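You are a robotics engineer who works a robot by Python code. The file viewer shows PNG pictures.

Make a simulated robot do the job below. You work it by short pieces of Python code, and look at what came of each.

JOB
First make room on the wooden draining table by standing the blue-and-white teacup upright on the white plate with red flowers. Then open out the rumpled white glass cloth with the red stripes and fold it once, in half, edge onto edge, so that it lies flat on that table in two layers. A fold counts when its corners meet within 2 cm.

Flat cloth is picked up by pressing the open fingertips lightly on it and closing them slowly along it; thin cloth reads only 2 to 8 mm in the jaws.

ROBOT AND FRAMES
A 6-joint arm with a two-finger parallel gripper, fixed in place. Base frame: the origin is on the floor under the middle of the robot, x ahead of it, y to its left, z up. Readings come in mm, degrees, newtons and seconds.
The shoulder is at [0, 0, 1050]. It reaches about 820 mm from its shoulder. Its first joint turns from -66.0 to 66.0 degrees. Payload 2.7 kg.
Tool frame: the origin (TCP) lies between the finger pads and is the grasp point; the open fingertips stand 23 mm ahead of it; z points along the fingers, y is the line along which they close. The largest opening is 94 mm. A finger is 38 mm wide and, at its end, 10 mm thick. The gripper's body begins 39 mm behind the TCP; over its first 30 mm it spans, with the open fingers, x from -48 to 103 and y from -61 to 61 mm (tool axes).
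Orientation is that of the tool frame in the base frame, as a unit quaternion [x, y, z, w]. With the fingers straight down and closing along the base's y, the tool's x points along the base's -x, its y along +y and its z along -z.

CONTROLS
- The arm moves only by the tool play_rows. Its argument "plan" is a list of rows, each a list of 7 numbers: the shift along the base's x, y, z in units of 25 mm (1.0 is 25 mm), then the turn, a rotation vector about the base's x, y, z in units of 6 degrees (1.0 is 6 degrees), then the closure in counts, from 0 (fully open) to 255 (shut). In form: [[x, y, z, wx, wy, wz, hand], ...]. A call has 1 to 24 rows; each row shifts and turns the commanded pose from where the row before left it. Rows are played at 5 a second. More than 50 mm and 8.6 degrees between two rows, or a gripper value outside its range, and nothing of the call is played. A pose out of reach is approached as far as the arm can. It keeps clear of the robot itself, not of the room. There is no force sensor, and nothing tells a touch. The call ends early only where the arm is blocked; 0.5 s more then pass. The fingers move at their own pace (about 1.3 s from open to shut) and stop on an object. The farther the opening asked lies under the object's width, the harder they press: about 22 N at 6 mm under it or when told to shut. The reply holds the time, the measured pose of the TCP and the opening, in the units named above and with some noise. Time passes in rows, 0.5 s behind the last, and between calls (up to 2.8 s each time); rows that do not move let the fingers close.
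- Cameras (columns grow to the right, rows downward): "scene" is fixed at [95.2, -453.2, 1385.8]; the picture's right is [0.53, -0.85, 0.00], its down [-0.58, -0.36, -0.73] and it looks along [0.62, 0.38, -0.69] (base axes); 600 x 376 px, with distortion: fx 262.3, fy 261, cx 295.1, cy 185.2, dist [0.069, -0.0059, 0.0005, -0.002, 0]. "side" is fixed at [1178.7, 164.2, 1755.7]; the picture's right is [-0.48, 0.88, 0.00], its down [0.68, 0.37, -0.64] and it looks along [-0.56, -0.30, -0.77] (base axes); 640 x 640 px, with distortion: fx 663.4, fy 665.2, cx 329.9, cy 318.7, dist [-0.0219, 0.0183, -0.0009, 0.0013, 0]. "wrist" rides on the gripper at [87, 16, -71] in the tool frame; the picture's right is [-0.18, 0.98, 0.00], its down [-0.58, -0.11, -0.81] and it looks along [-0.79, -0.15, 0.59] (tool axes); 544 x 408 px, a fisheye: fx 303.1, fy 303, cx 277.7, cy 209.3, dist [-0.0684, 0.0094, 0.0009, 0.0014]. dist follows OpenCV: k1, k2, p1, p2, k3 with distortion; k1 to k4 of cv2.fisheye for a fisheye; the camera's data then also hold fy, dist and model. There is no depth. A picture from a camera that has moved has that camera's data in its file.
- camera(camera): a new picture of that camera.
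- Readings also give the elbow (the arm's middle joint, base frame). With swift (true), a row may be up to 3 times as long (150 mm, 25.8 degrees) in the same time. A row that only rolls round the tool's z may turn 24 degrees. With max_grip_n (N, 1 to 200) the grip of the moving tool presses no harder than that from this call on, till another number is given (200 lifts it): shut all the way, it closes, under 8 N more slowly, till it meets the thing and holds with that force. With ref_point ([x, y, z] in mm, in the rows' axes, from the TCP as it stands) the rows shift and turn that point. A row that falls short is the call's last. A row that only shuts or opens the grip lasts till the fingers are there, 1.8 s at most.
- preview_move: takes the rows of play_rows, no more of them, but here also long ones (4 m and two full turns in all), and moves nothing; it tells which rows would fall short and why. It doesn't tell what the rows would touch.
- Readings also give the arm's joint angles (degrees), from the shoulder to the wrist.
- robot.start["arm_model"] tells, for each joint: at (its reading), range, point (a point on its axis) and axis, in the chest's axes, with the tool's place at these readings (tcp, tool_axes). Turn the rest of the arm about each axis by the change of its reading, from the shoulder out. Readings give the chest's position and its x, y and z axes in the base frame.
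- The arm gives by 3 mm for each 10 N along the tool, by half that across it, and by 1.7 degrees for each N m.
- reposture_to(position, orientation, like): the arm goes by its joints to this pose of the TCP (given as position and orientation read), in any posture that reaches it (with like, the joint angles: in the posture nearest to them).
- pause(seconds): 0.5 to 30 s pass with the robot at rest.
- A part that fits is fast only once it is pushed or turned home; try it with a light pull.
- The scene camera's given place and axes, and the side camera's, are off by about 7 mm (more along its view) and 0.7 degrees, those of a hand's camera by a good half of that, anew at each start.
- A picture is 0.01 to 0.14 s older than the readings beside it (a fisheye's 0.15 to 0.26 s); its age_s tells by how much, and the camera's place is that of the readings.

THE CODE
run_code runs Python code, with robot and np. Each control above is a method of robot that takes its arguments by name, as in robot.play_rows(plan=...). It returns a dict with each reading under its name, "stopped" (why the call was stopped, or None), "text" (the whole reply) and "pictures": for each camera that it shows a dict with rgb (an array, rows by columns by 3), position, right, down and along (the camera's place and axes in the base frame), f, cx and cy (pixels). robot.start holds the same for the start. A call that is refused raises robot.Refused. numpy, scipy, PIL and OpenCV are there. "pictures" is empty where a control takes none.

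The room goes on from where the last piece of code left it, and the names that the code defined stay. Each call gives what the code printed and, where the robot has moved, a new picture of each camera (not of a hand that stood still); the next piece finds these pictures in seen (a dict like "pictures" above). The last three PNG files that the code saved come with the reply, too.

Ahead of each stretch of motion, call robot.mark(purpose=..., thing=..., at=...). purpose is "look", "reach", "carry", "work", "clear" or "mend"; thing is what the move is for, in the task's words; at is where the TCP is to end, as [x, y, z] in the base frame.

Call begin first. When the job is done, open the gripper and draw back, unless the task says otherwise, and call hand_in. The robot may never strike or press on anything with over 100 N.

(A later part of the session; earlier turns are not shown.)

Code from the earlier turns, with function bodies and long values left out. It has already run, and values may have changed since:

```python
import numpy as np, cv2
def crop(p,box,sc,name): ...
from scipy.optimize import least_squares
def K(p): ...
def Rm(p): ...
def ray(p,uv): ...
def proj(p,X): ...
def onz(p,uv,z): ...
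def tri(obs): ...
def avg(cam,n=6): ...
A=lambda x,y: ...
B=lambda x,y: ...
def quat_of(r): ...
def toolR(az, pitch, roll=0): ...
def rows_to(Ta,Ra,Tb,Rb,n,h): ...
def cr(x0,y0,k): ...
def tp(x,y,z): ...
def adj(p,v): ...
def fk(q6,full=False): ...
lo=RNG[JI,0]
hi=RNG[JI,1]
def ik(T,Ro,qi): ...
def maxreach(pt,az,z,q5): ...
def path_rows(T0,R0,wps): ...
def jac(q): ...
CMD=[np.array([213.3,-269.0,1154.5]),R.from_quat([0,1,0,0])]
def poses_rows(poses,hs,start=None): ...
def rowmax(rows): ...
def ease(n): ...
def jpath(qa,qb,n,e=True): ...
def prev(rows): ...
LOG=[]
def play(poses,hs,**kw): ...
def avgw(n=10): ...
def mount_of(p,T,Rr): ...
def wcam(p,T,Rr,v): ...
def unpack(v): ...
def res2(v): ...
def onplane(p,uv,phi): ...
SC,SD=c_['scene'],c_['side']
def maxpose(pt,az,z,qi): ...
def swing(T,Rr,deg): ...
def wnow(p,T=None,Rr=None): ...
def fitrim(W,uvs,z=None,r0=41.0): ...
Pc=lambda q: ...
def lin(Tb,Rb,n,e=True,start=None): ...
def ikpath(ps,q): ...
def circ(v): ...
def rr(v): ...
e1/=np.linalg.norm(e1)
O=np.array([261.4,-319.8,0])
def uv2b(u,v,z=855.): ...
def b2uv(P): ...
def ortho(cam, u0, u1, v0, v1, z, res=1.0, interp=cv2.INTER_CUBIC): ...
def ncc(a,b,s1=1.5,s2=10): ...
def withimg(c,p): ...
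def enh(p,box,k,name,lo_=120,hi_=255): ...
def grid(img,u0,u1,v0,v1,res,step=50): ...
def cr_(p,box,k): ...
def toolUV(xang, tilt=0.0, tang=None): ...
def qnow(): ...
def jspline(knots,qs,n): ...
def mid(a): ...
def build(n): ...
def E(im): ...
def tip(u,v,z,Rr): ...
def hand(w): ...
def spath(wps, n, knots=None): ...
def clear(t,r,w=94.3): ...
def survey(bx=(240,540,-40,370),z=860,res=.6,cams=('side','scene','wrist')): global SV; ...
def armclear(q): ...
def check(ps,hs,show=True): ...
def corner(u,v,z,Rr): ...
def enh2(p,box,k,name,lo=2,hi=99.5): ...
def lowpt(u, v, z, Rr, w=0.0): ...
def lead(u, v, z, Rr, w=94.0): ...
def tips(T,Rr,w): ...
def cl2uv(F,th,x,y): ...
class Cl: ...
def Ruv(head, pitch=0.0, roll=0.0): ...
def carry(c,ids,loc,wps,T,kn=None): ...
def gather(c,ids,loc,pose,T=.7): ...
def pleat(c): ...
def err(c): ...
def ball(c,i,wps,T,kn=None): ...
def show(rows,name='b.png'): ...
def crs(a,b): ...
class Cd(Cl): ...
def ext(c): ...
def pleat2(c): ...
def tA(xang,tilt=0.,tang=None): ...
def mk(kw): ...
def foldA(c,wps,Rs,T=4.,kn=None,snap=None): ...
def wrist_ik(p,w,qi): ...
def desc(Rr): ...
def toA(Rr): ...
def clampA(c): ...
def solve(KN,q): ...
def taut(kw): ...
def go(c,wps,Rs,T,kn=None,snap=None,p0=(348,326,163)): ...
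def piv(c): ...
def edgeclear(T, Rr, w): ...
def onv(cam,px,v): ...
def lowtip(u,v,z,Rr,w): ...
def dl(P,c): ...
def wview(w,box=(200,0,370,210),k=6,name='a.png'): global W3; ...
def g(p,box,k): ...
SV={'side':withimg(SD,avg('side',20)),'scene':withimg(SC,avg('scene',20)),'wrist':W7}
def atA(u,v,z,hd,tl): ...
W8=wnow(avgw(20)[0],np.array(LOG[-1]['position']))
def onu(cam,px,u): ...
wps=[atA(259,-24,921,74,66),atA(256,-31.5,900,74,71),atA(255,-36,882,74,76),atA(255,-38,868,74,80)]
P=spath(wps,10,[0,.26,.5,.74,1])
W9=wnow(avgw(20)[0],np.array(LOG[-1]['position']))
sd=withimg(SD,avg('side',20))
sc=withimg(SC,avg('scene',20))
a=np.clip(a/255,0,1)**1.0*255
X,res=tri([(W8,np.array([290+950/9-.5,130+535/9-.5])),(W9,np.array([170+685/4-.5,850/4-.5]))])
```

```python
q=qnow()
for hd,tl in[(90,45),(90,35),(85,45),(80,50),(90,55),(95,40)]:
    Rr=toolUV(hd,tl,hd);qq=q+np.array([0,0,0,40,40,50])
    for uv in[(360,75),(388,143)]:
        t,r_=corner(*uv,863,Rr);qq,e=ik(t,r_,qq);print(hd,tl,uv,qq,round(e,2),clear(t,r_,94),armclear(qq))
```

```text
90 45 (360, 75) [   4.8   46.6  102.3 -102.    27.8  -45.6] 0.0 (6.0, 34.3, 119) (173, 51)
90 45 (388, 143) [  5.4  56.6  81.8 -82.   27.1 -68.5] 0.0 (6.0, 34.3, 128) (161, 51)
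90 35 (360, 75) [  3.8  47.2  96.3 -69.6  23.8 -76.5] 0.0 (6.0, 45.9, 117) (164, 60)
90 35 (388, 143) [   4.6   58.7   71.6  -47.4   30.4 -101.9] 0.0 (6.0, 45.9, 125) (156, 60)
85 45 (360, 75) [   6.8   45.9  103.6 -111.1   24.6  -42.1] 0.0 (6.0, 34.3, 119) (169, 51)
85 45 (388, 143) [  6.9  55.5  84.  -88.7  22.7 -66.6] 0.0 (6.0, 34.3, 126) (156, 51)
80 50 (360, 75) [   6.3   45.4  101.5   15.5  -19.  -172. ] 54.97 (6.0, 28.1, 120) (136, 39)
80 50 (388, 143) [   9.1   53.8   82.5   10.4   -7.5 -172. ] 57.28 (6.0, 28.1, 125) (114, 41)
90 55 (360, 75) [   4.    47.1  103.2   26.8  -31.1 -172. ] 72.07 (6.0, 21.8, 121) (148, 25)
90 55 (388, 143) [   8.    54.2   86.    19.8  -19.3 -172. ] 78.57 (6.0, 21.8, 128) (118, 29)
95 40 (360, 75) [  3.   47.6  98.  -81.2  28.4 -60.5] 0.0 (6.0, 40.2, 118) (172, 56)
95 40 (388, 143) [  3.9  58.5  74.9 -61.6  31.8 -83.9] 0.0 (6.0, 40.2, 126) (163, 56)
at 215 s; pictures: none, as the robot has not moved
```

```python
RP=toolUV(90,42,90)
tP,_=corner(360,72,880,RP);qP,e=ik(tP,RP,np.array([4.8,46.6,102.3,-95,27,-52.]));print(qP,e,b2uv(tP+RP.apply([0,0,23])))
R0_=CMD[1];T0_=CMD[0].copy()
pre=[(T0_,R0_),(T0_+R0_.apply([0,0,-10]),R0_),(T0_+R0_.apply([0,0,-24])+[0,0,2],R0_)]
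qa,e=ik(*pre[-1],qnow());print(qa,b2uv(pre[-1][0]+R0_.apply([0,0,23])))
KN=[((280,-55,905),(36,-62,-92)),((305,-25,945),(22,-36,-96)),((330,15,955),(-18,-12,-83)),((350,55,935),(-68,10,-62))]
QS=solve(KN,qa)+[qP]
qs=jspline([0,.2,.4,.6,.8,1],QS,19)
P=pre+[fk(q_) for q_ in qs]
ws=[34]*14+[60,80]+[94]*6
for p,w in zip(P,ws): print(desc(p[1]),tips(*p,w)[:,2].min(),edgeclear(*p,w))
print(check(P,[hand(w) for w in ws]))
```

```text
[  4.1  44.2 101.7 -90.3  26.  -56.8] 1.742529454348356e-13 [360.   86.1 892.7]
[ -9.3  52.  133.3  37.9 -84.1 -86.7] [265.3 -56.3 872.6]
(280, -55, 905) [ -6.4  35.9 136.4  36.  -62.  -92. ] 0.0 tilt 68 to 72, x to 164 up -2 (35.6, 9.8, 194) (246, 42)
(305, -25, 945) [  1.3  24.2 131.5  22.  -36.  -96. ] 0.0 tilt 59 to 61, x to 153 up -3 (75.5, 62.2, 169) (213, 97)
(330, 15, 955) [  8.4  24.9 120.5 -18.  -12.  -83. ] 0.0 tilt 46 to 48, x to 133 up 5 (88.1, 93.0, 112) (174, 127)
(350, 55, 935) [  7.4  33.2 108.4 -68.   10.  -62. ] 0.0 tilt 35 to 68, x to 111 up 27 (69.2, 97.0, 136) (171, 125)
tilt 80 to 74, x to 164 up 0 840.0 (32, 82, 47)
tilt 80 to 74, x to 164 up 0 842.0 (42, 92, 51)
tilt 80 to 74, x to 164 up 0 846.0 (55, 106, 55)
tilt 77 to 74, x to 164 up 0 856.0 (56, 108, 66)
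tilt 73 to 74, x to 164 up -1 865.0 (57, 109, 74)
tilt 70 to 73, x to 164 up -1 873.0 (58, 109, 82)
tilt 67 to 72, x to 163 up -2 879.0 (59, 109, 88)
tilt 65 to 70, x to 162 up -3 891.0 (60, 105, 100)
tilt 63 to 67, x to 159 up -4 907.0 (63, 102, 116)
tilt 61 to 63, x to 156 up -4 918.0 (67, 102, 129)
tilt 57 to 60, x to 152 up -3 918.0 (64, 99, 129)
tilt 54 to 55, x to 147 up -2 919.0 (63, 93, 131)
tilt 51 to 51, x to 141 up 0 926.0 (69, 90, 139)
tilt 47 to 49, x to 136 up 3 931.0 (75, 95, 147)
tilt 43 to 48, x to 130 up 8 927.0 (70, 106, 144)
tilt 39 to 51, x to 123 up 13 920.0 (63, 107, 140)
tilt 36 to 58, x to 118 up 20 913.0 (56, 102, 141)
tilt 35 to 67, x to 112 up 26 911.0 (54, 98, 147)
tilt 36 to 75, x to 107 up 31 907.0 (50, 94, 153)
tilt 38 to 81, x to 102 up 36 902.0 (45, 87, 156)
tilt 40 to 86, x to 96 up 40 894.0 (37, 74, 150)
tilt 41 to 90, x to 90 up 41 880.0 (23, 55, 132)
[271.9 -33.6 866.4] [ -6.4  53.  129.4  35.2 -81.9 -88.6] 0.0 -2.99 (-17.2, -41.8, 180, 237, -17)
[269.1 -43.1 868.2] [ -7.5  52.7 130.9  36.3 -82.9 -87.8] 0.0 -2.86 (-15.4, -40.1, 188, 245, -15)
[265.3 -56.3 872.6] [ -9.3  52.  133.3  37.9 -84.1 -86.7] 0.0 -2.66 (-11.0, -35.7, 199, 258, -11)
[265.6 -55.8 882.8] [ -9.   47.3 134.8  37.8 -78.7 -88.3] 0.0 -2.57 (-0.7, -21.9, 197, 256, 5)
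[266.2 -54.  891.4] [ -8.3  42.9 135.8  37.3 -72.9 -89.7] 0.0 -2.49 (8.1, -9.5, 194, 253, 19)
[267.5 -51.6 898.8] [ -7.3  38.9 136.3  36.7 -67.  -91. ] 0.0 -2.4 (15.6, 1.6, 191, 249, 32)
[269.7 -49.3 905. ] [ -6.2  35.1 136.4  35.8 -60.7 -92.2] 0.0 -2.3 (22.1, 11.9, 189, 245, 44)
[276.  -42.5 916.7] [ -4.5  31.1 135.7  33.6 -54.  -93.6] 0.0 -2.21 (34.0, 26.6, 184, 238, 60)
[284.5 -32.3 932.2] [ -2.3  27.2 134.3  29.9 -47.  -94.9] 0.0 -2.12 (49.6, 44.5, 179, 228, 78)
[291.9 -22.3 943.2] [  0.1  24.7 132.6  25.2 -40.  -95.8] 0.0 -1.98 (61.2, 58.8, 176, 219, 93)
[297.2 -15.3 941.5] [  2.2  24.2 130.7  19.5 -33.4 -95.8] 0.0 -1.81 (60.6, 63.0, 163, 209, 97)
[304.1  -4.1 942. ] [  4.6  24.3 128.1  10.5 -26.9 -93.4] 0.0 -1.63 (62.3, 69.0, 143, 195, 103)
[311.3   9.7 946.6] [  6.9  24.5 125.   -1.  -20.6 -89.4] 0.0 -1.43 (68.6, 79.4, 127, 182, 112)
[318.9  21.6 952.5] [  8.3  24.8 121.7 -13.2 -14.4 -84.8] 0.0 -1.16 (74.5, 89.1, 114, 175, 123)
[329.   29.  956.3] [  8.4  25.4 118.5 -25.7  -8.3 -80. ] 0.0 -0.81 (69.5, 97.5, 112, 175, 132)
[337.7  38.6 953.6] [  8.2  27.3 115.1 -40.2  -2.2 -73.6] 0.0 -0.37 (62.7, 100.8, 117, 174, 135)
[343.5  51.  947.4] [  7.9  29.9 111.7 -54.7   3.6 -67.1] 0.0 0.16 (56.4, 100.4, 125, 173, 132)
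[346.4  63.7 940.4] [  7.5  32.7 108.9 -66.3   9.  -62.5] 0.0 0.71 (53.6, 97.7, 125, 171, 126)
[347.7  74.1 932.8] [  7.   35.2 106.7 -74.3  13.8 -60.3] 0.0 1.24 (50.3, 93.7, 117, 169, 118)
[351.5  82.  923.5] [  6.2  38.  104.7 -81.3  18.3 -58.5] 0.0 1.74 (45.2, 87.4, 114, 170, 106)
[356.3  86.3 910.6] [  5.2  41.  103.  -86.8  22.4 -57.3] 0.0 2.19 (36.7, 74.0, 116, 172, 91)
[360.   86.1 892.7] [  4.1  44.2 101.7 -90.3  26.  -56.8] 0.0 2.57 (23.0, 54.9, 120, 175, 71)
[21.   9.7] every row is in reach min clear (tips, body, cup, arm-cup, arm-table) [-17.2 -41.8 112.  169.  -17. ]
False
at 215 s; pictures: scene, wrist, side
```

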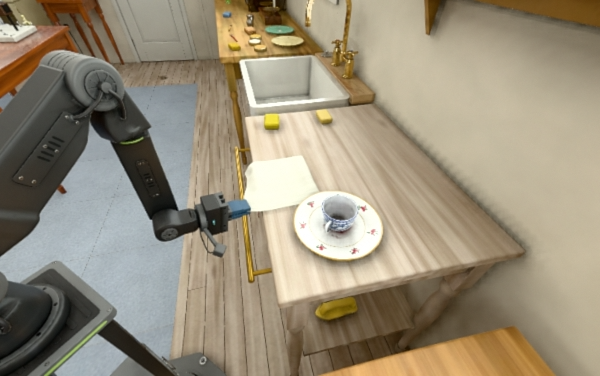

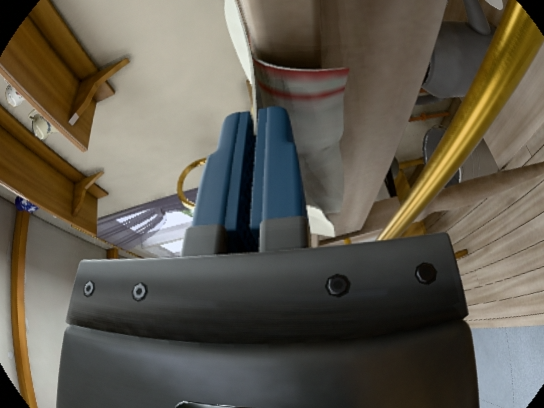

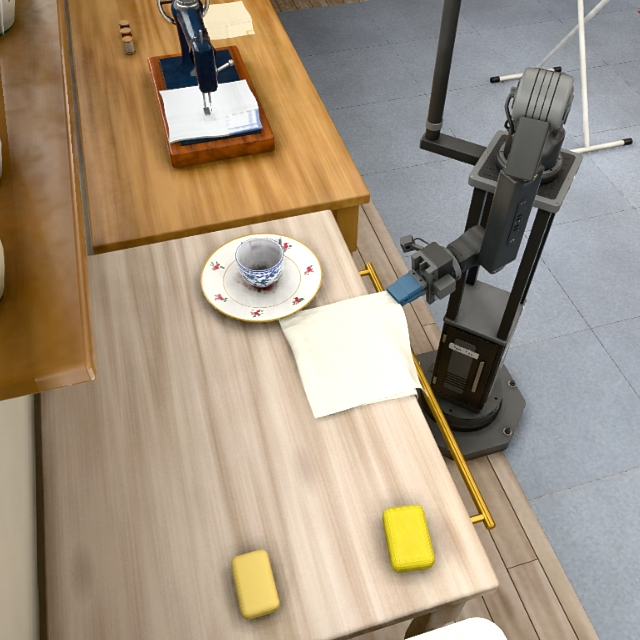

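```python
def tip_ik(p,w,qi):
    f=lambda a:(lambda t,r:t+r.apply([0,0,23])-uv2b(*p))(*fk(np.r_[a,w]))
    o=least_squares(f,qi[:3],bounds=(lo[:3]+2,hi[:3]-2));return np.r_[o.x,w]
KN=[((276,-52,905),(35,-60,-92)),((300,-20,932),(20,-34,-95)),((326,22,940),(-20,-10,-82)),((350,62,928),(-66,10,-62))]
QS=[qa]
for p,w in KN: QS.append(tip_ik(p,np.array(w,float),QS[-1]))
QS.append(qP)
qs=jspline([0,.17,.36,.58,.79,1],QS,21)
P=pre+[fk(q_) for q_ in qs];P[-1]=(tP,RP)
ws=[34]*14+[50,65,80]+[94]*7
for p,w in zip(P,ws): print(desc(p[1]),b2uv(p[0]+p[1].apply([0,0,23])),tips(*p,w)[:,2].min(),edgeclear(*p,w))
H=[hand(w) for w in ws];H[-7:]=[0]*7
print(check(P,H,False))
```

```text
tilt 80 to 74, x to 164 up 0 [271.9 -33.6 866.4] 840.0 (32, 82, 47)
tilt 80 to 74, x to 164 up 0 [269.1 -43.1 868.2] 842.0 (42, 92, 51)
tilt 80 to 74, x to 164 up 0 [265.3 -56.3 872.6] 846.0 (55, 106, 55)
tilt 76 to 74, x to 164 up 0 [267.9 -55.3 885.1] 859.0 (56, 108, 68)
tilt 72 to 73, x to 163 up -1 [271.  -53.7 895.6] 869.0 (58, 108, 78)
tilt 69 to 72, x to 163 up -2 [274.2 -52.4 902.8] 877.0 (60, 109, 86)
tilt 65 to 70, x to 162 up -3 [277.7 -51.1 906.7] 881.0 (62, 108, 90)
tilt 63 to 67, x to 160 up -4 [283.8 -44.3 914.7] 889.0 (60, 103, 98)
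tilt 60 to 64, x to 157 up -4 [291.  -33.9 925.1] 900.0 (59, 98, 109)
tilt 58 to 61, x to 154 up -4 [297.1 -23.9 932.2] 908.0 (59, 94, 119)
tilt 55 to 58, x to 150 up -3 [302.2 -17.3 930.7] 907.0 (55, 91, 119)
tilt 52 to 55, x to 146 up -2 [307.9  -8.7 930.3] 908.0 (53, 90, 120)
tilt 49 to 51, x to 142 up 0 [313.3   1.8 932.5] 912.0 (55, 84, 124)
tilt 46 to 49, x to 137 up 1 [318.6  12.3 935.8] 916.0 (59, 84, 129)
tilt 43 to 48, x to 133 up 4 [324.7  20.8 939.4] 914.0 (58, 88, 129)
tilt 40 to 48, x to 128 up 8 [332.4  27.6 941.2] 911.0 (55, 96, 128)
tilt 37 to 51, x to 123 up 13 [339.5  36.1 939.5] 907.0 (50, 98, 127)
tilt 35 to 57, x to 119 up 18 [345.1  46.1 935.8] 902.0 (45, 94, 127)
tilt 34 to 64, x to 115 up 23 [349.   56.5 931. ] 900.0 (43, 90, 133)
tilt 34 to 71, x to 110 up 28 [350.4  65.5 925.9] 899.0 (42, 86, 139)
tilt 36 to 77, x to 106 up 32 [352.2  73.6 920.2] 896.0 (39, 83, 144)
tilt 38 to 82, x to 101 up 36 [355.   80.1 913.4] 893.0 (36, 79, 149)
tilt 40 to 87, x to 95 up 39 [357.9  84.5 904.6] 888.0 (31, 68, 144)
tilt 41 to 90, x to 90 up 42 [360.   86.1 892.7] 880.0 (23, 55, 132)
[17.   7.4] every row is in reach min clear (tips, body, cup, arm-cup, arm-table) [-17.2 -41.8 107.  170.  -17. ]
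True
at 215 s; pictures: scene, wrist, side
```

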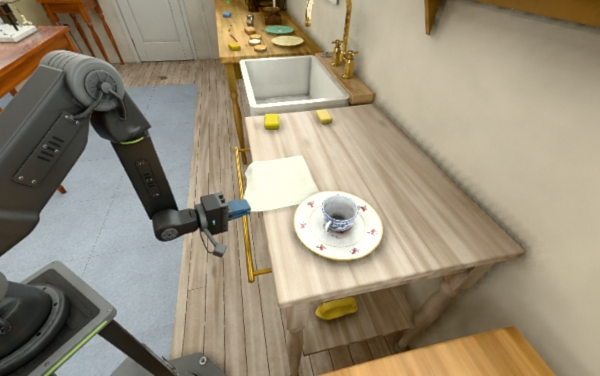

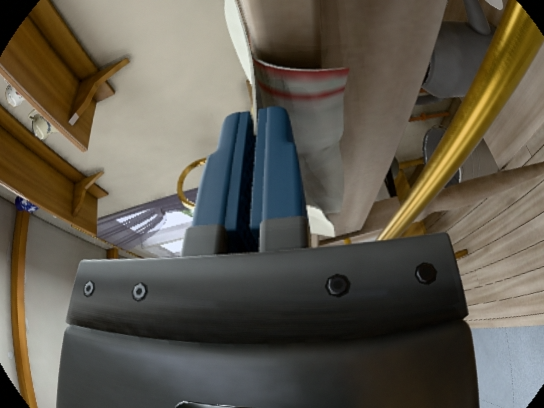

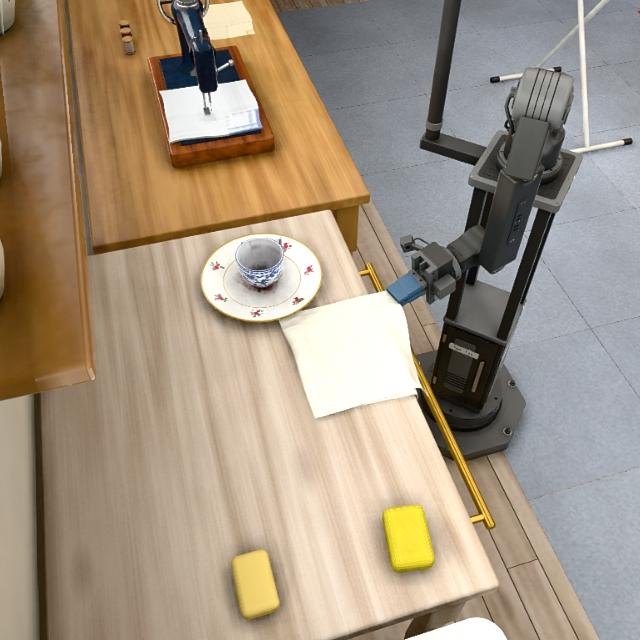

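```python
robot.mark(purpose='clear',thing="glass cloth: let go of the corner",at=np.round(P[0][0],0).tolist())
r=play(P[:1],H[:1])
robot.mark(purpose='reach',thing="middle of the folded glass cloth, to slide it wholly onto the table",at=np.round(corner(360,72,863,RP)[0],0).tolist())
r=play(P[1:],H[1:])
survey(bx=(200,530,-80,260),z=860,res=.6)
enh(SV['side'],(260,250,450,440),6,'c.png',120)
```

```text
t 216.2 pos [409.9, -91.7, 870.3] err [-0.5  1.3 -0.1] [ 0.  -0.1  0.1] w 34.2 q [-6.5, 53.1, 0.0, 129.5, 35.3, -82.3, -88.3] stopped None
t 221.2 pos [564.5, -115.2, 909.7] err [-1.8  0.5 -0.1] [0.2 0.1 0.1] w 94.1 q [4.1, 44.1, 0.0, 101.9, -90.1, 26.0, -57.0] stopped None
at 221 s; pictures: scene, wrist, side, a.png, c.png
```

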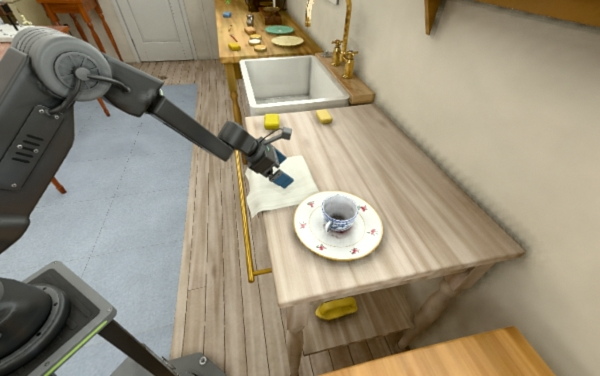

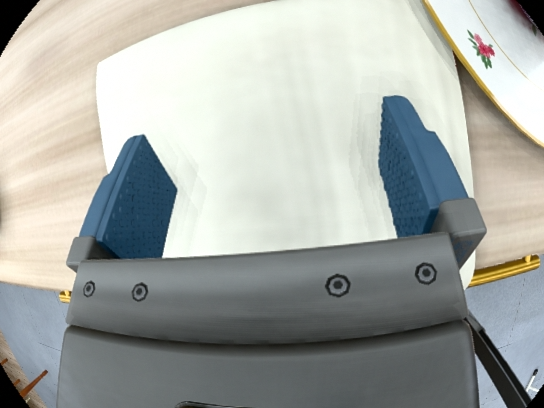

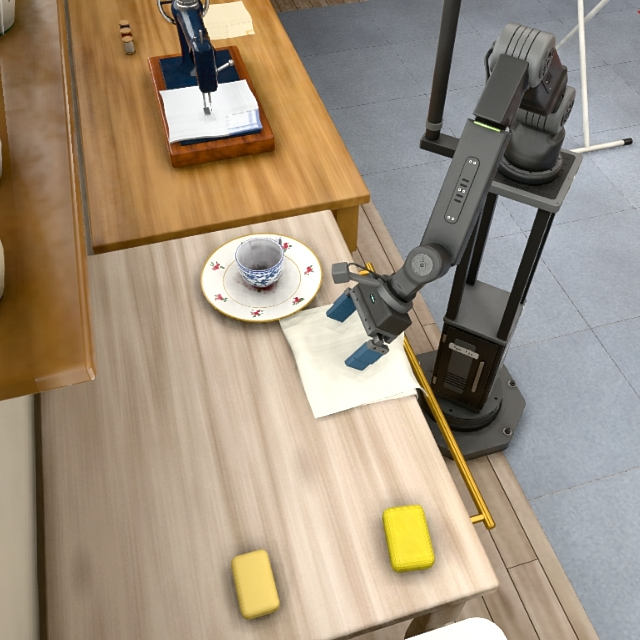

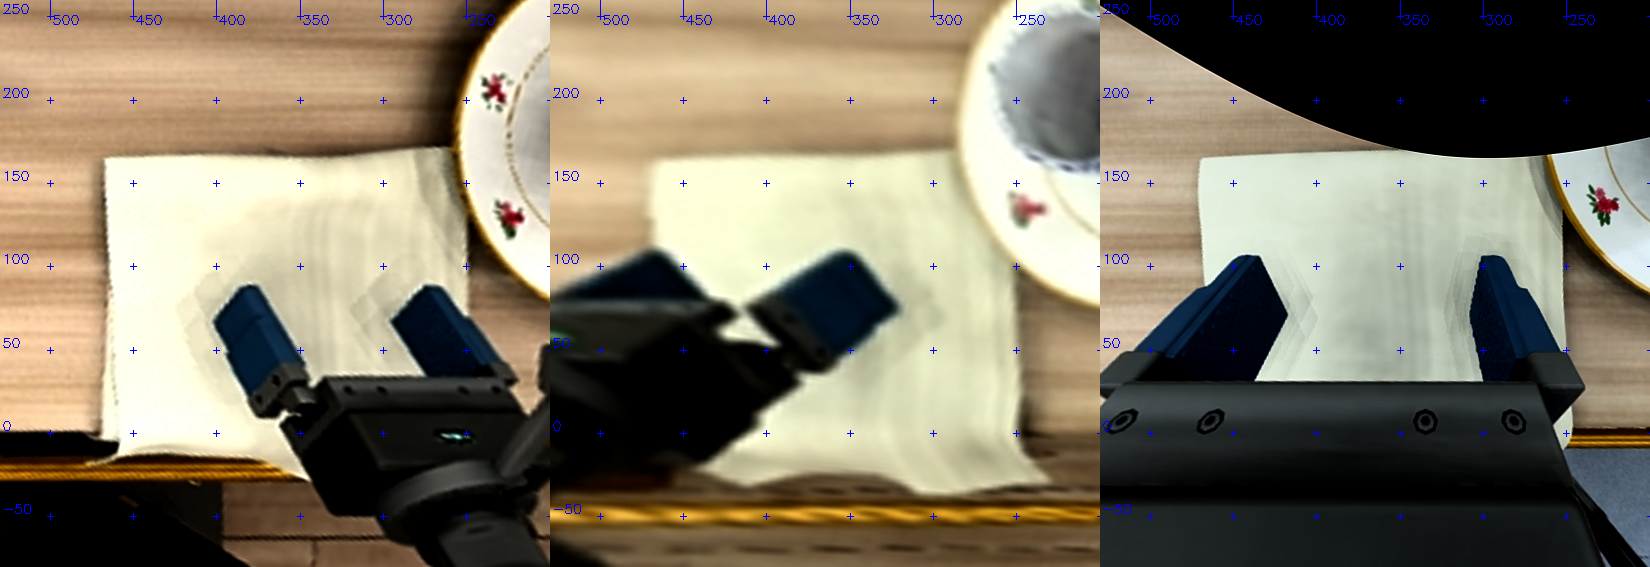

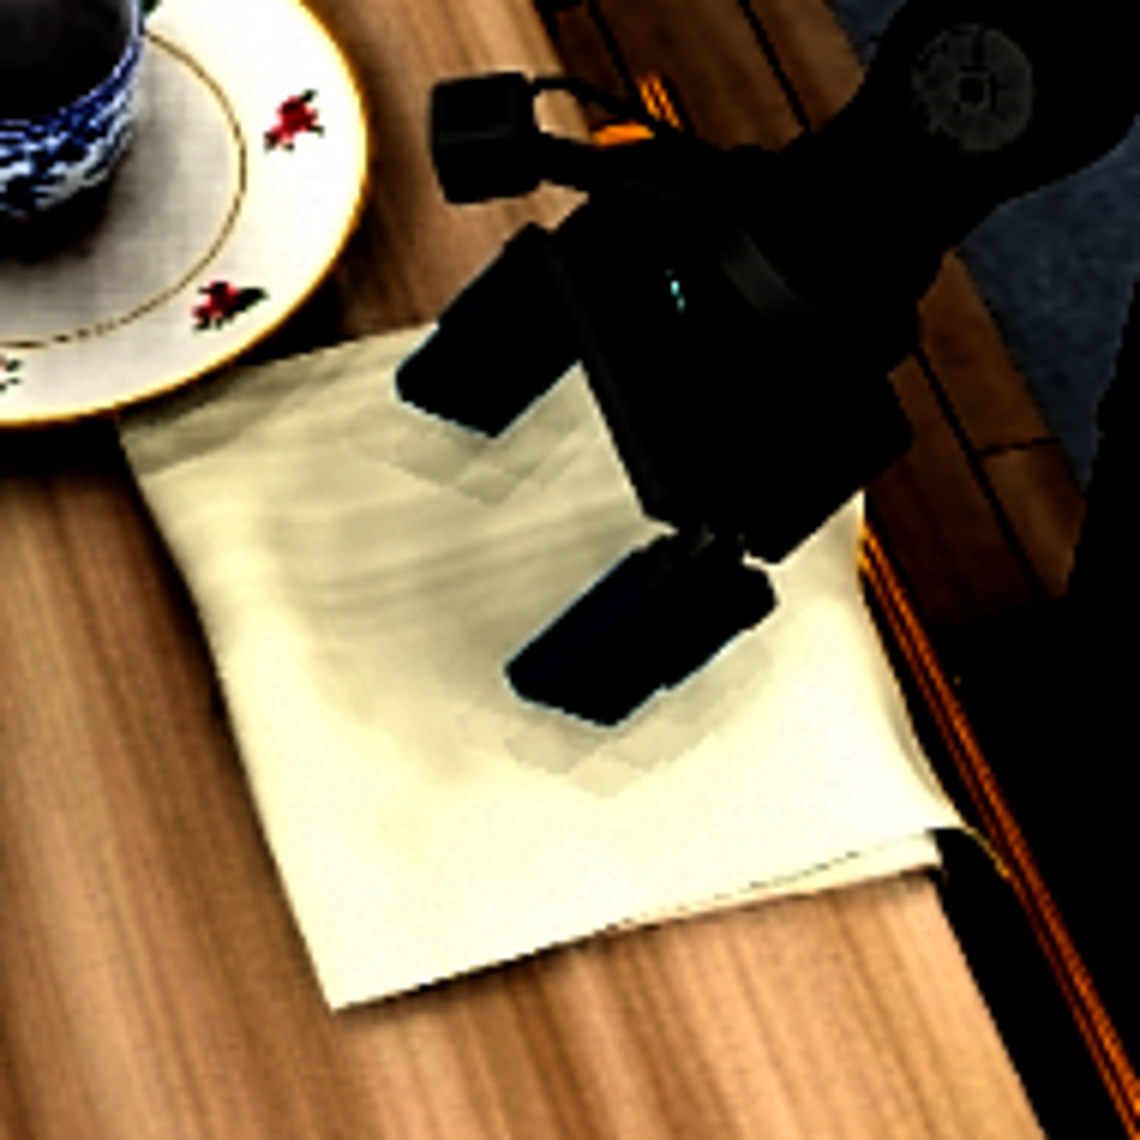

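```python
P=lin(*corner(360,72,863,RP),4)
print(check(P,0,False))
r=play(P,[0]*4)
P=lin(*corner(378,98,863,RP),7)
print(check(P,0,False))
robot.mark(purpose='work',thing="slide the folded glass cloth wholly onto the table",at=np.round(corner(393,144,863,RP)[0],0).tolist())
r=play(P,[0]*len(P))
survey(bx=(200,530,-80,260),z=860,res=.6)
enh(SV['side'],(260,250,450,440),6,'c.png',120)
```

```text
[5. 0.] every row is in reach min clear (tips, body, cup, arm-cup, arm-table) [  6.   37.9 120.  172.   54. ]
True
t 222.4 pos [566.1, -116.3, 893.0] err [-0.2 -0.6  0.2] [0.2 0.1 0.1] w 94.1 q [4.6, 46.3, 0.0, 101.7, -94.6, 25.7, -52.5] stopped None
[5.5 0. ] every row is in reach min clear (tips, body, cup, arm-cup, arm-table) [  6.   37.9 120.  171.   54. ]
True
t 224.2 pos [595.9, -121.9, 893.4] err [-1.5 -0.5  0.6] [ 0.1  0.2 -0. ] w 94.1 q [4.0, 50.4, 0.0, 93.0, -84.6, 26.1, -63.0] stopped None
at 225 s; pictures: scene, wrist, side, a.png, c.png
```

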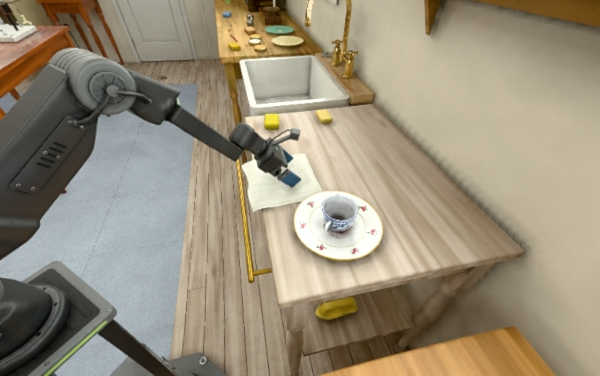

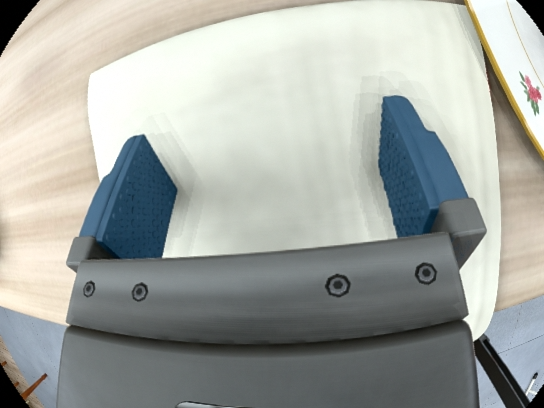

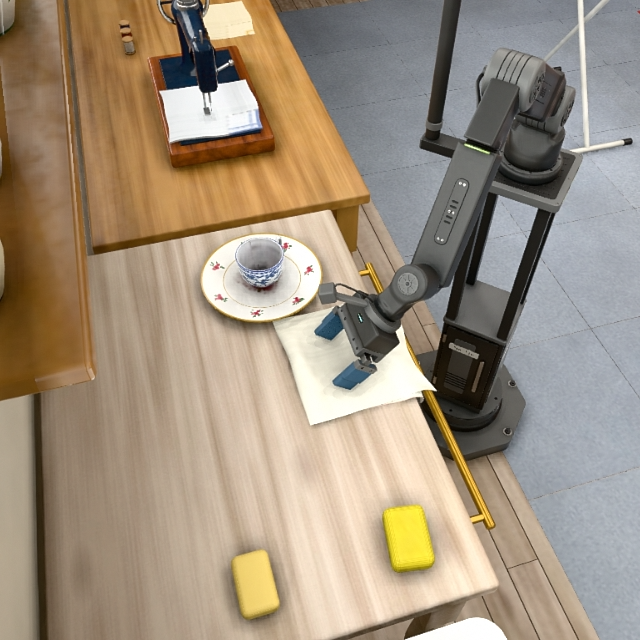

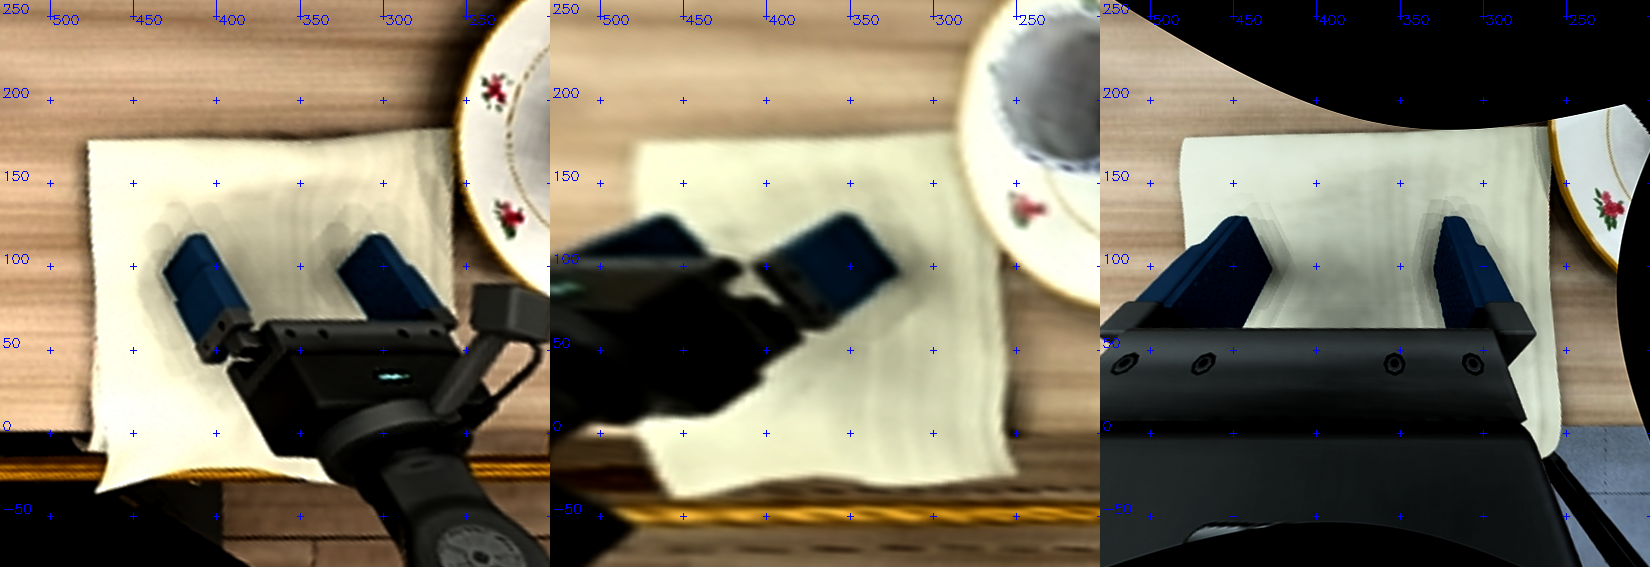

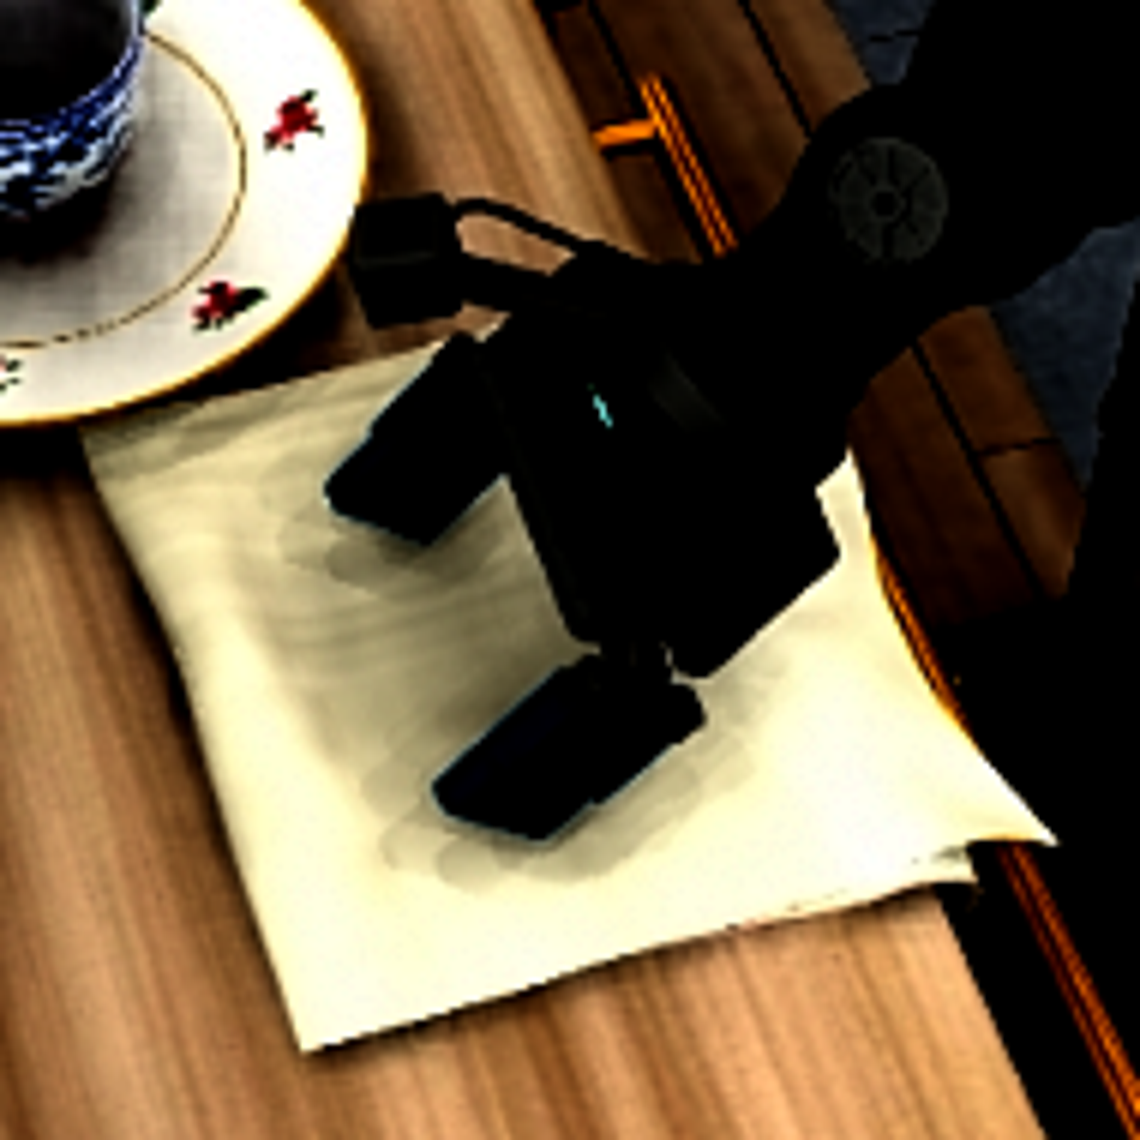

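```python
p0=corner(378,98,861.2,RP)
P=[p0]+lin(*corner(392,126,861.2,RP),7,start=p0)
print(check(P,0,False))
r=play(P,[0]*len(P))
survey(bx=(200,530,-80,260),z=860,res=.6)
enh(SV['side'],(260,250,450,440),6,'c.png',120)
```

```text
[5.5 0. ] every row is in reach min clear (tips, body, cup, arm-cup, arm-table) [  4.2  36.1 126.  170.   52. ]
True
t 226.4 pos [625.9, -131.2, 892.8] err [-1.1  0.1  1.8] [0.2 0.2 0. ] w 94.1 q [3.9, 55.2, 0.0, 83.2, -74.5, 27.0, -74.1] stopped None
at 226 s; pictures: scene, wrist, side, a.png, c.png
```

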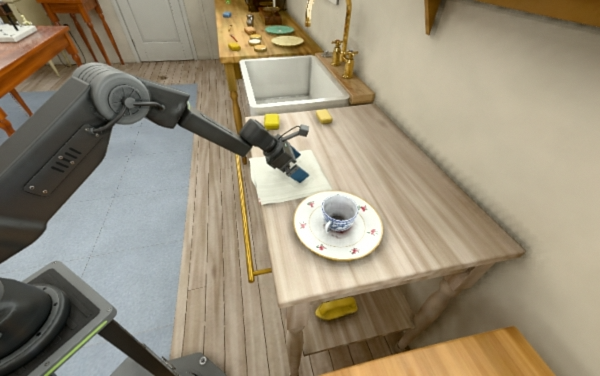

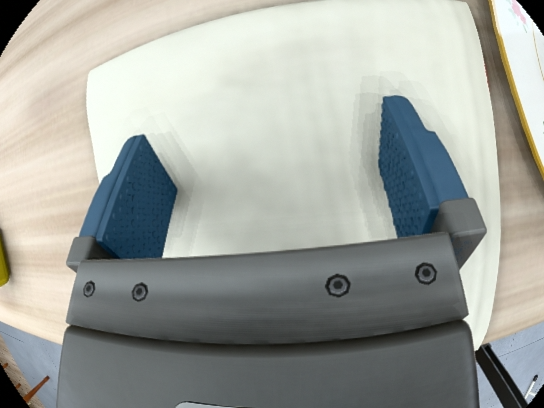

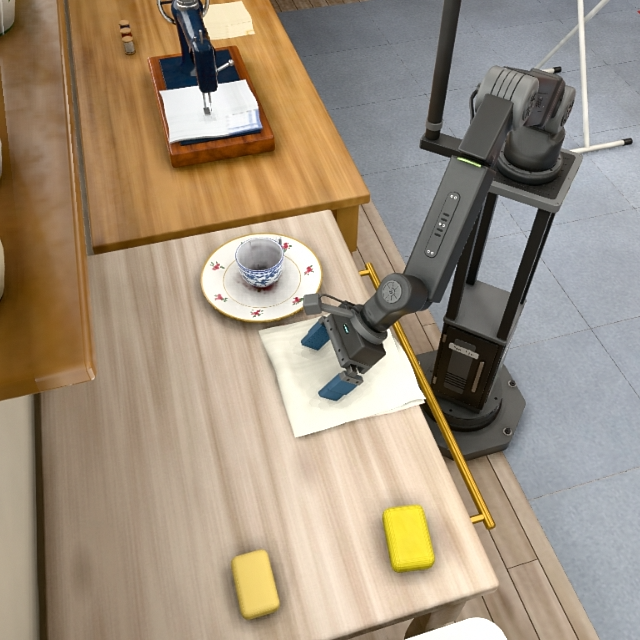

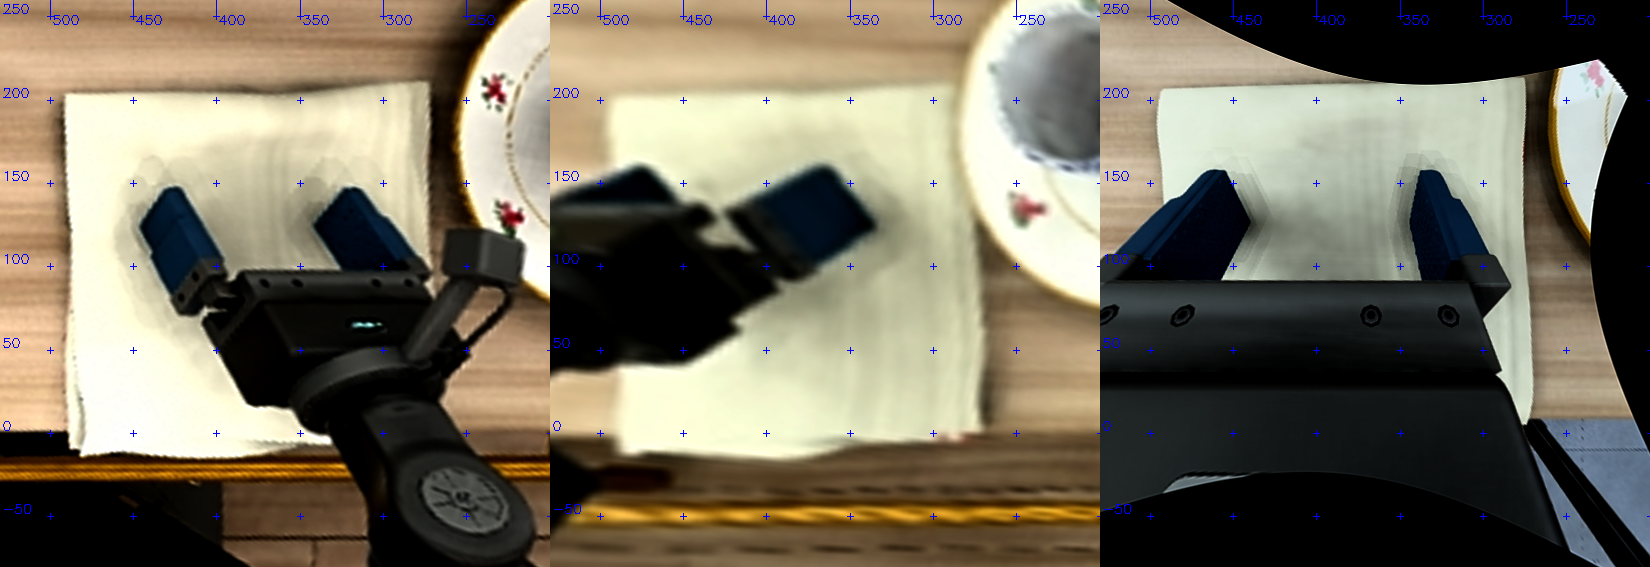

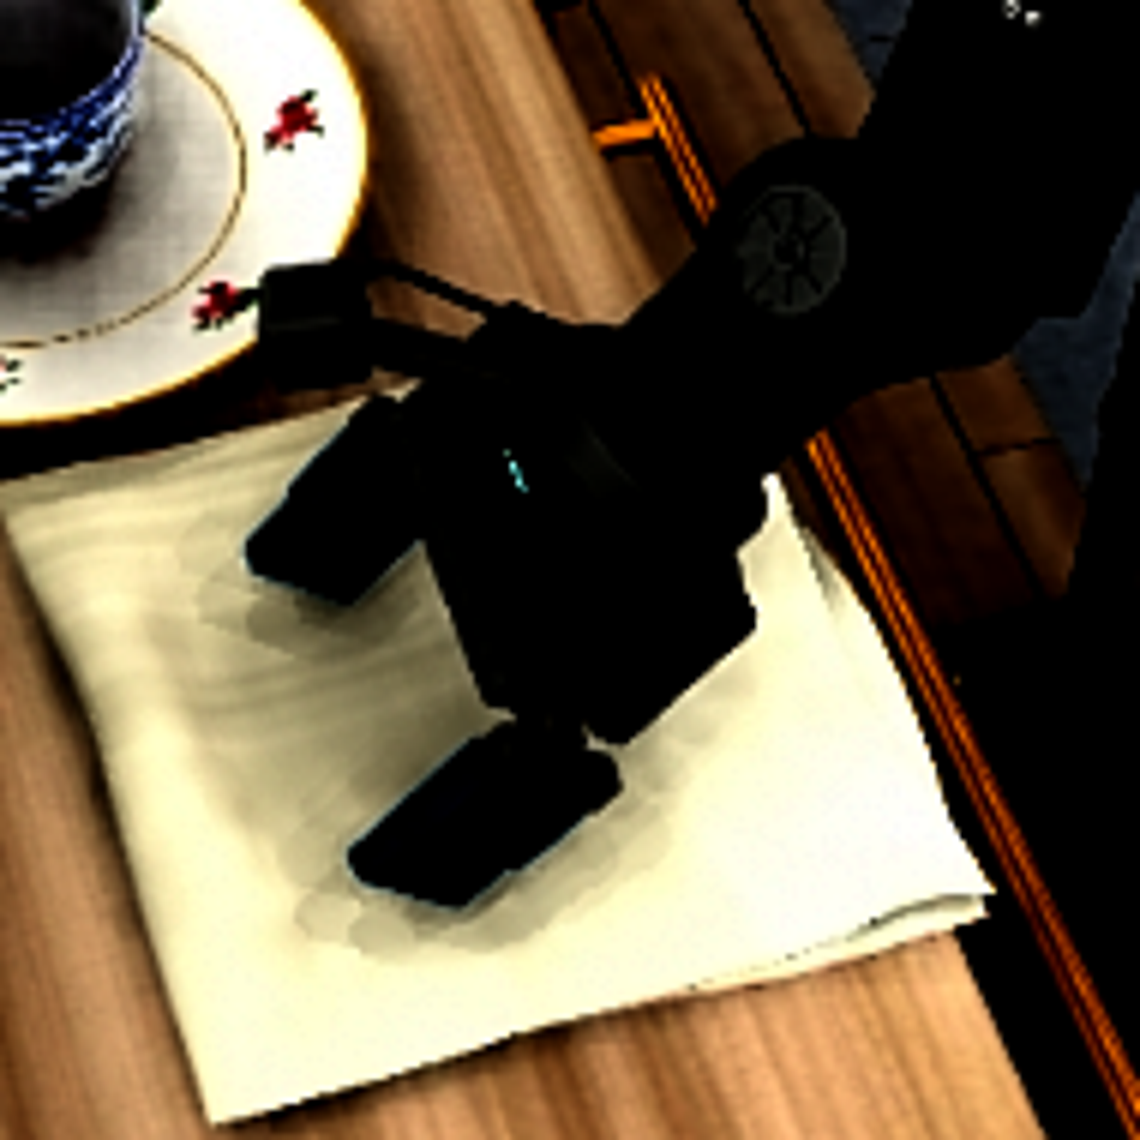

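```python
P=lin(*corner(403,164,861.2,RP),8)
print(check(P,0,False))
robot.mark(purpose='work',thing="slide the folded glass cloth wholly onto the table",at=np.round(P[-1][0],0).tolist())
r=play(P,[0]*len(P))
survey(bx=(230,540,-40,280),z=860,res=.58)
enh(SV['side'],(230,280,450,470),5,'c.png',120)
```

```text
[6. 0.] every row is in reach min clear (tips, body, cup, arm-cup, arm-table) [  4.2  36.1 134.  167.   52. ]
True
t 228.4 pos [662.0, -149.5, 893.0] err [0.3 0.9 2. ] [0.2 0.2 0. ] w 94.1 q [4.5, 61.7, 0.0, 69.3, -61.9, 29.3, -88.9] stopped None
at 228 s; pictures: scene, wrist, side, a.png, c.png
```

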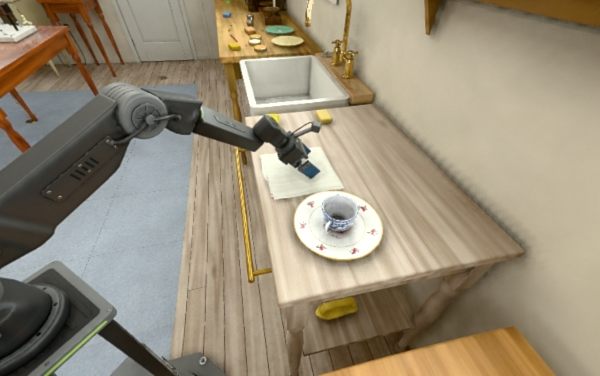

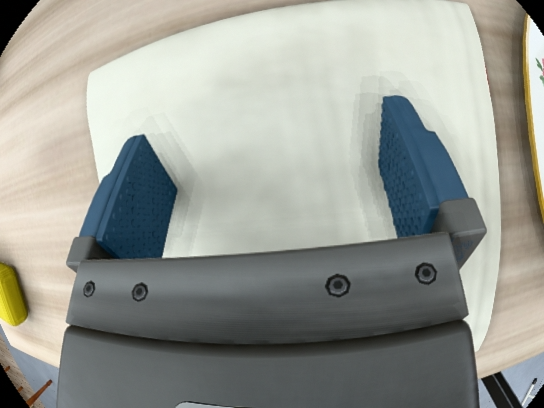

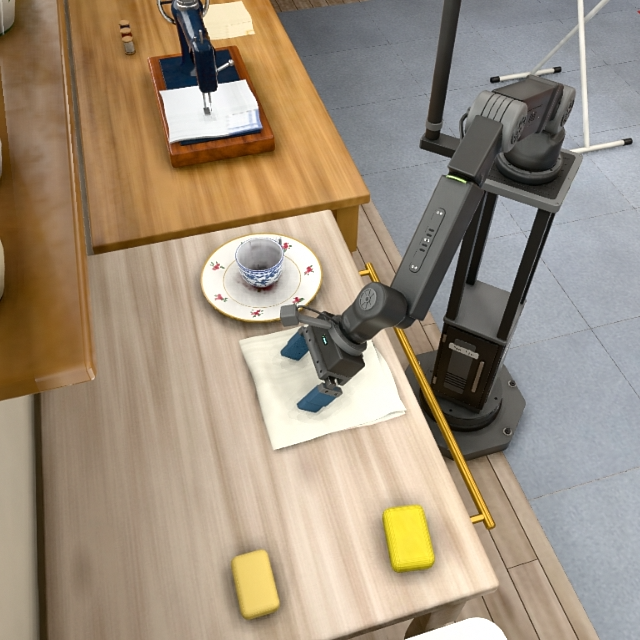

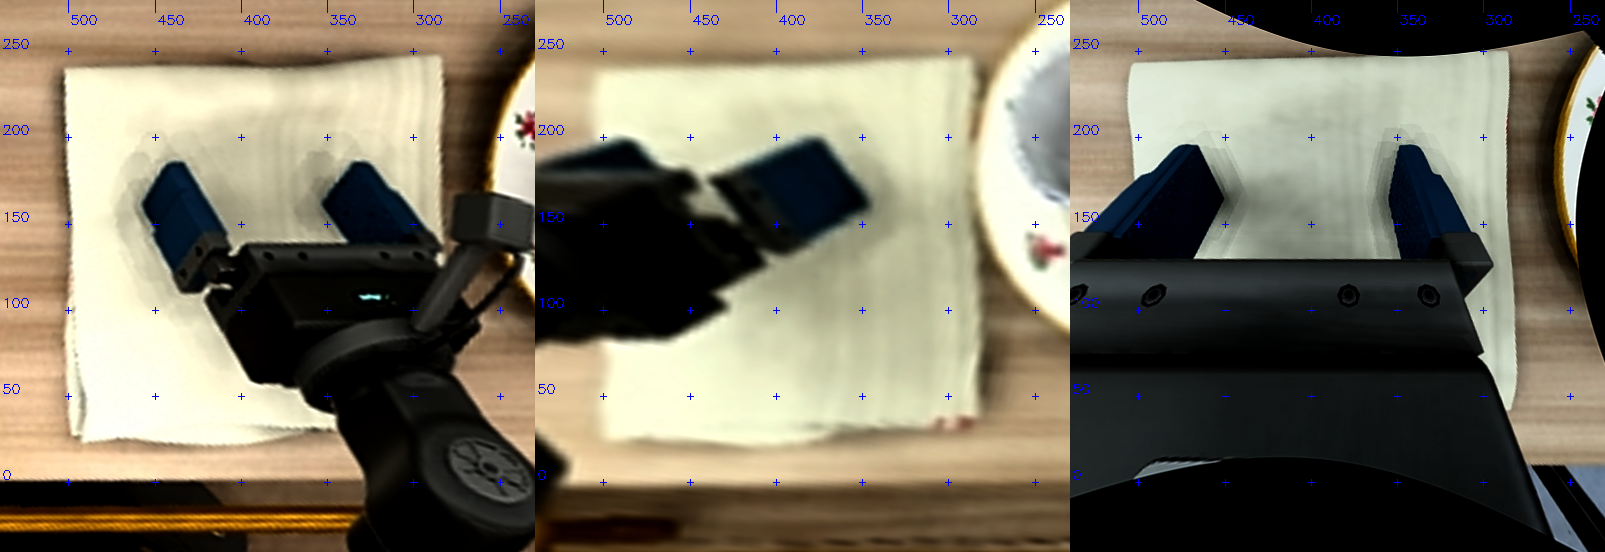

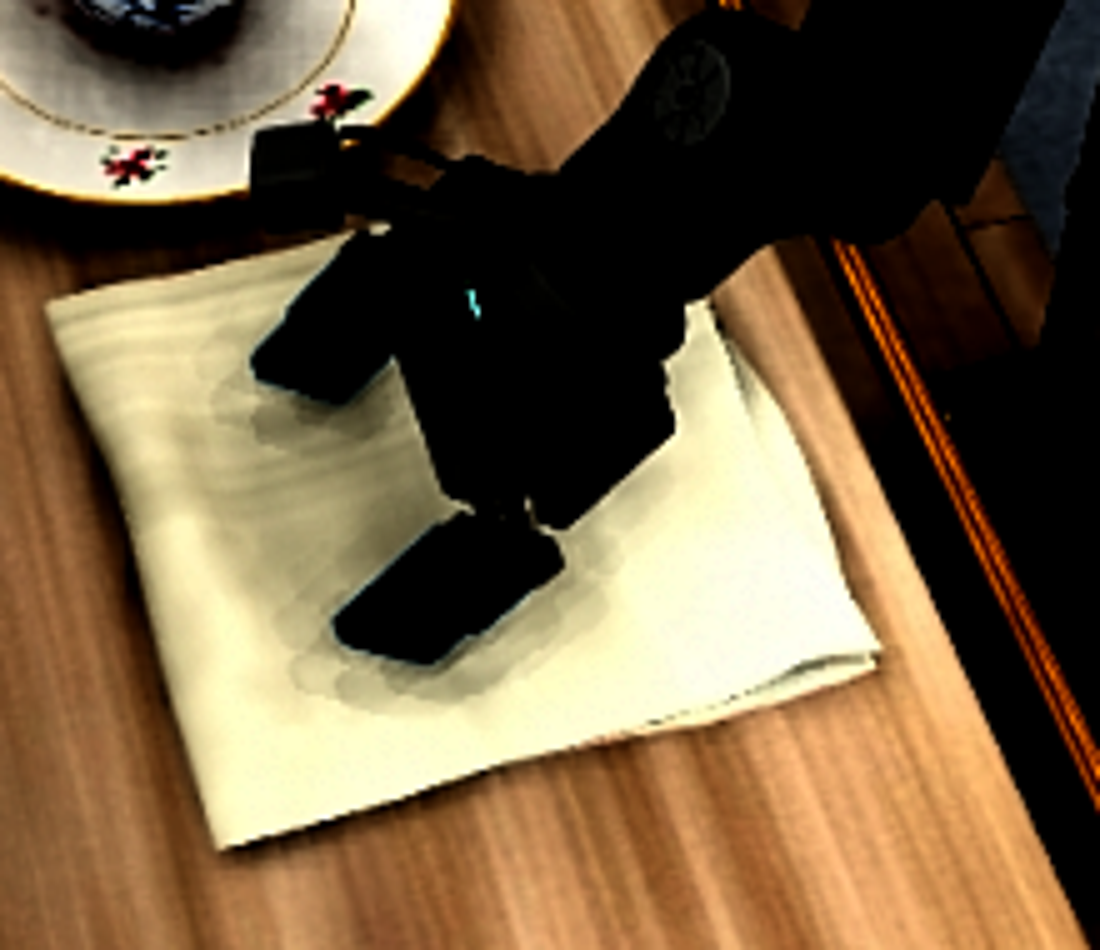

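```python
C4=np.array([uv2b(u,v,860) for u,v in[(284,32),(498,25),(502,240),(285,246)]])
for (u,v,z,tl) in[(390,-30,985,58),(390,-40,1000,55),(390,-50,1000,50),(385,-60,980,55)]:
    t,r_=tip(u,v,z,toolUV(90,tl,90));qq,e=ik(t,r_,np.array([-5,20,125,-130,40,-20.]))
    print((u,v,z,tl),qq,round(e,1),np.round(proj(wnow(SV['wrist'],t,r_),C4)).tolist(),np.round(proj(SD,[t,t+r_.apply([0,0,23]),t+r_.apply([100,0,-70])])).tolist())
print(np.round(proj(SD,C4)).tolist())
```

```text
(390, -30, 985, 58) [-12.2  28.1 119.8 -98.5  46.2 -38.3] 0.0 [[406.0, 107.0], [172.0, 145.0], [180.0, -8.0], [353.0, -40.0]] [[436.0, 294.0], [423.0, 302.0], [452.0, 234.0]]
(390, -40, 1000, 55) [-13.6  24.9 119.7 -91.2  44.4 -44.9] 0.0 [[399.0, 95.0], [177.0, 131.0], [182.0, -15.0], [349.0, -46.0]] [[443.0, 286.0], [430.0, 294.0], [455.0, 225.0]]
(390, -50, 1000, 50) [-14.6  23.4 119.1 -82.7  41.8 -52.1] 0.0 [[396.0, 71.0], [174.0, 109.0], [176.0, -35.0], [346.0, -68.0]] [[448.0, 284.0], [436.0, 293.0], [454.0, 225.0]]
(385, -60, 980, 55) [-15.4  25.5 123.5 -94.1  45.6 -38.8] 0.0 [[394.0, 67.0], [163.0, 108.0], [174.0, -31.0], [342.0, -64.0]] [[452.0, 290.0], [439.0, 298.0], [465.0, 231.0]]
[[359.0, 313.0], [406.0, 412.0], [273.0, 449.0], [240.0, 340.0]]
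at 228 s; pictures: none, as the robot has not moved
```

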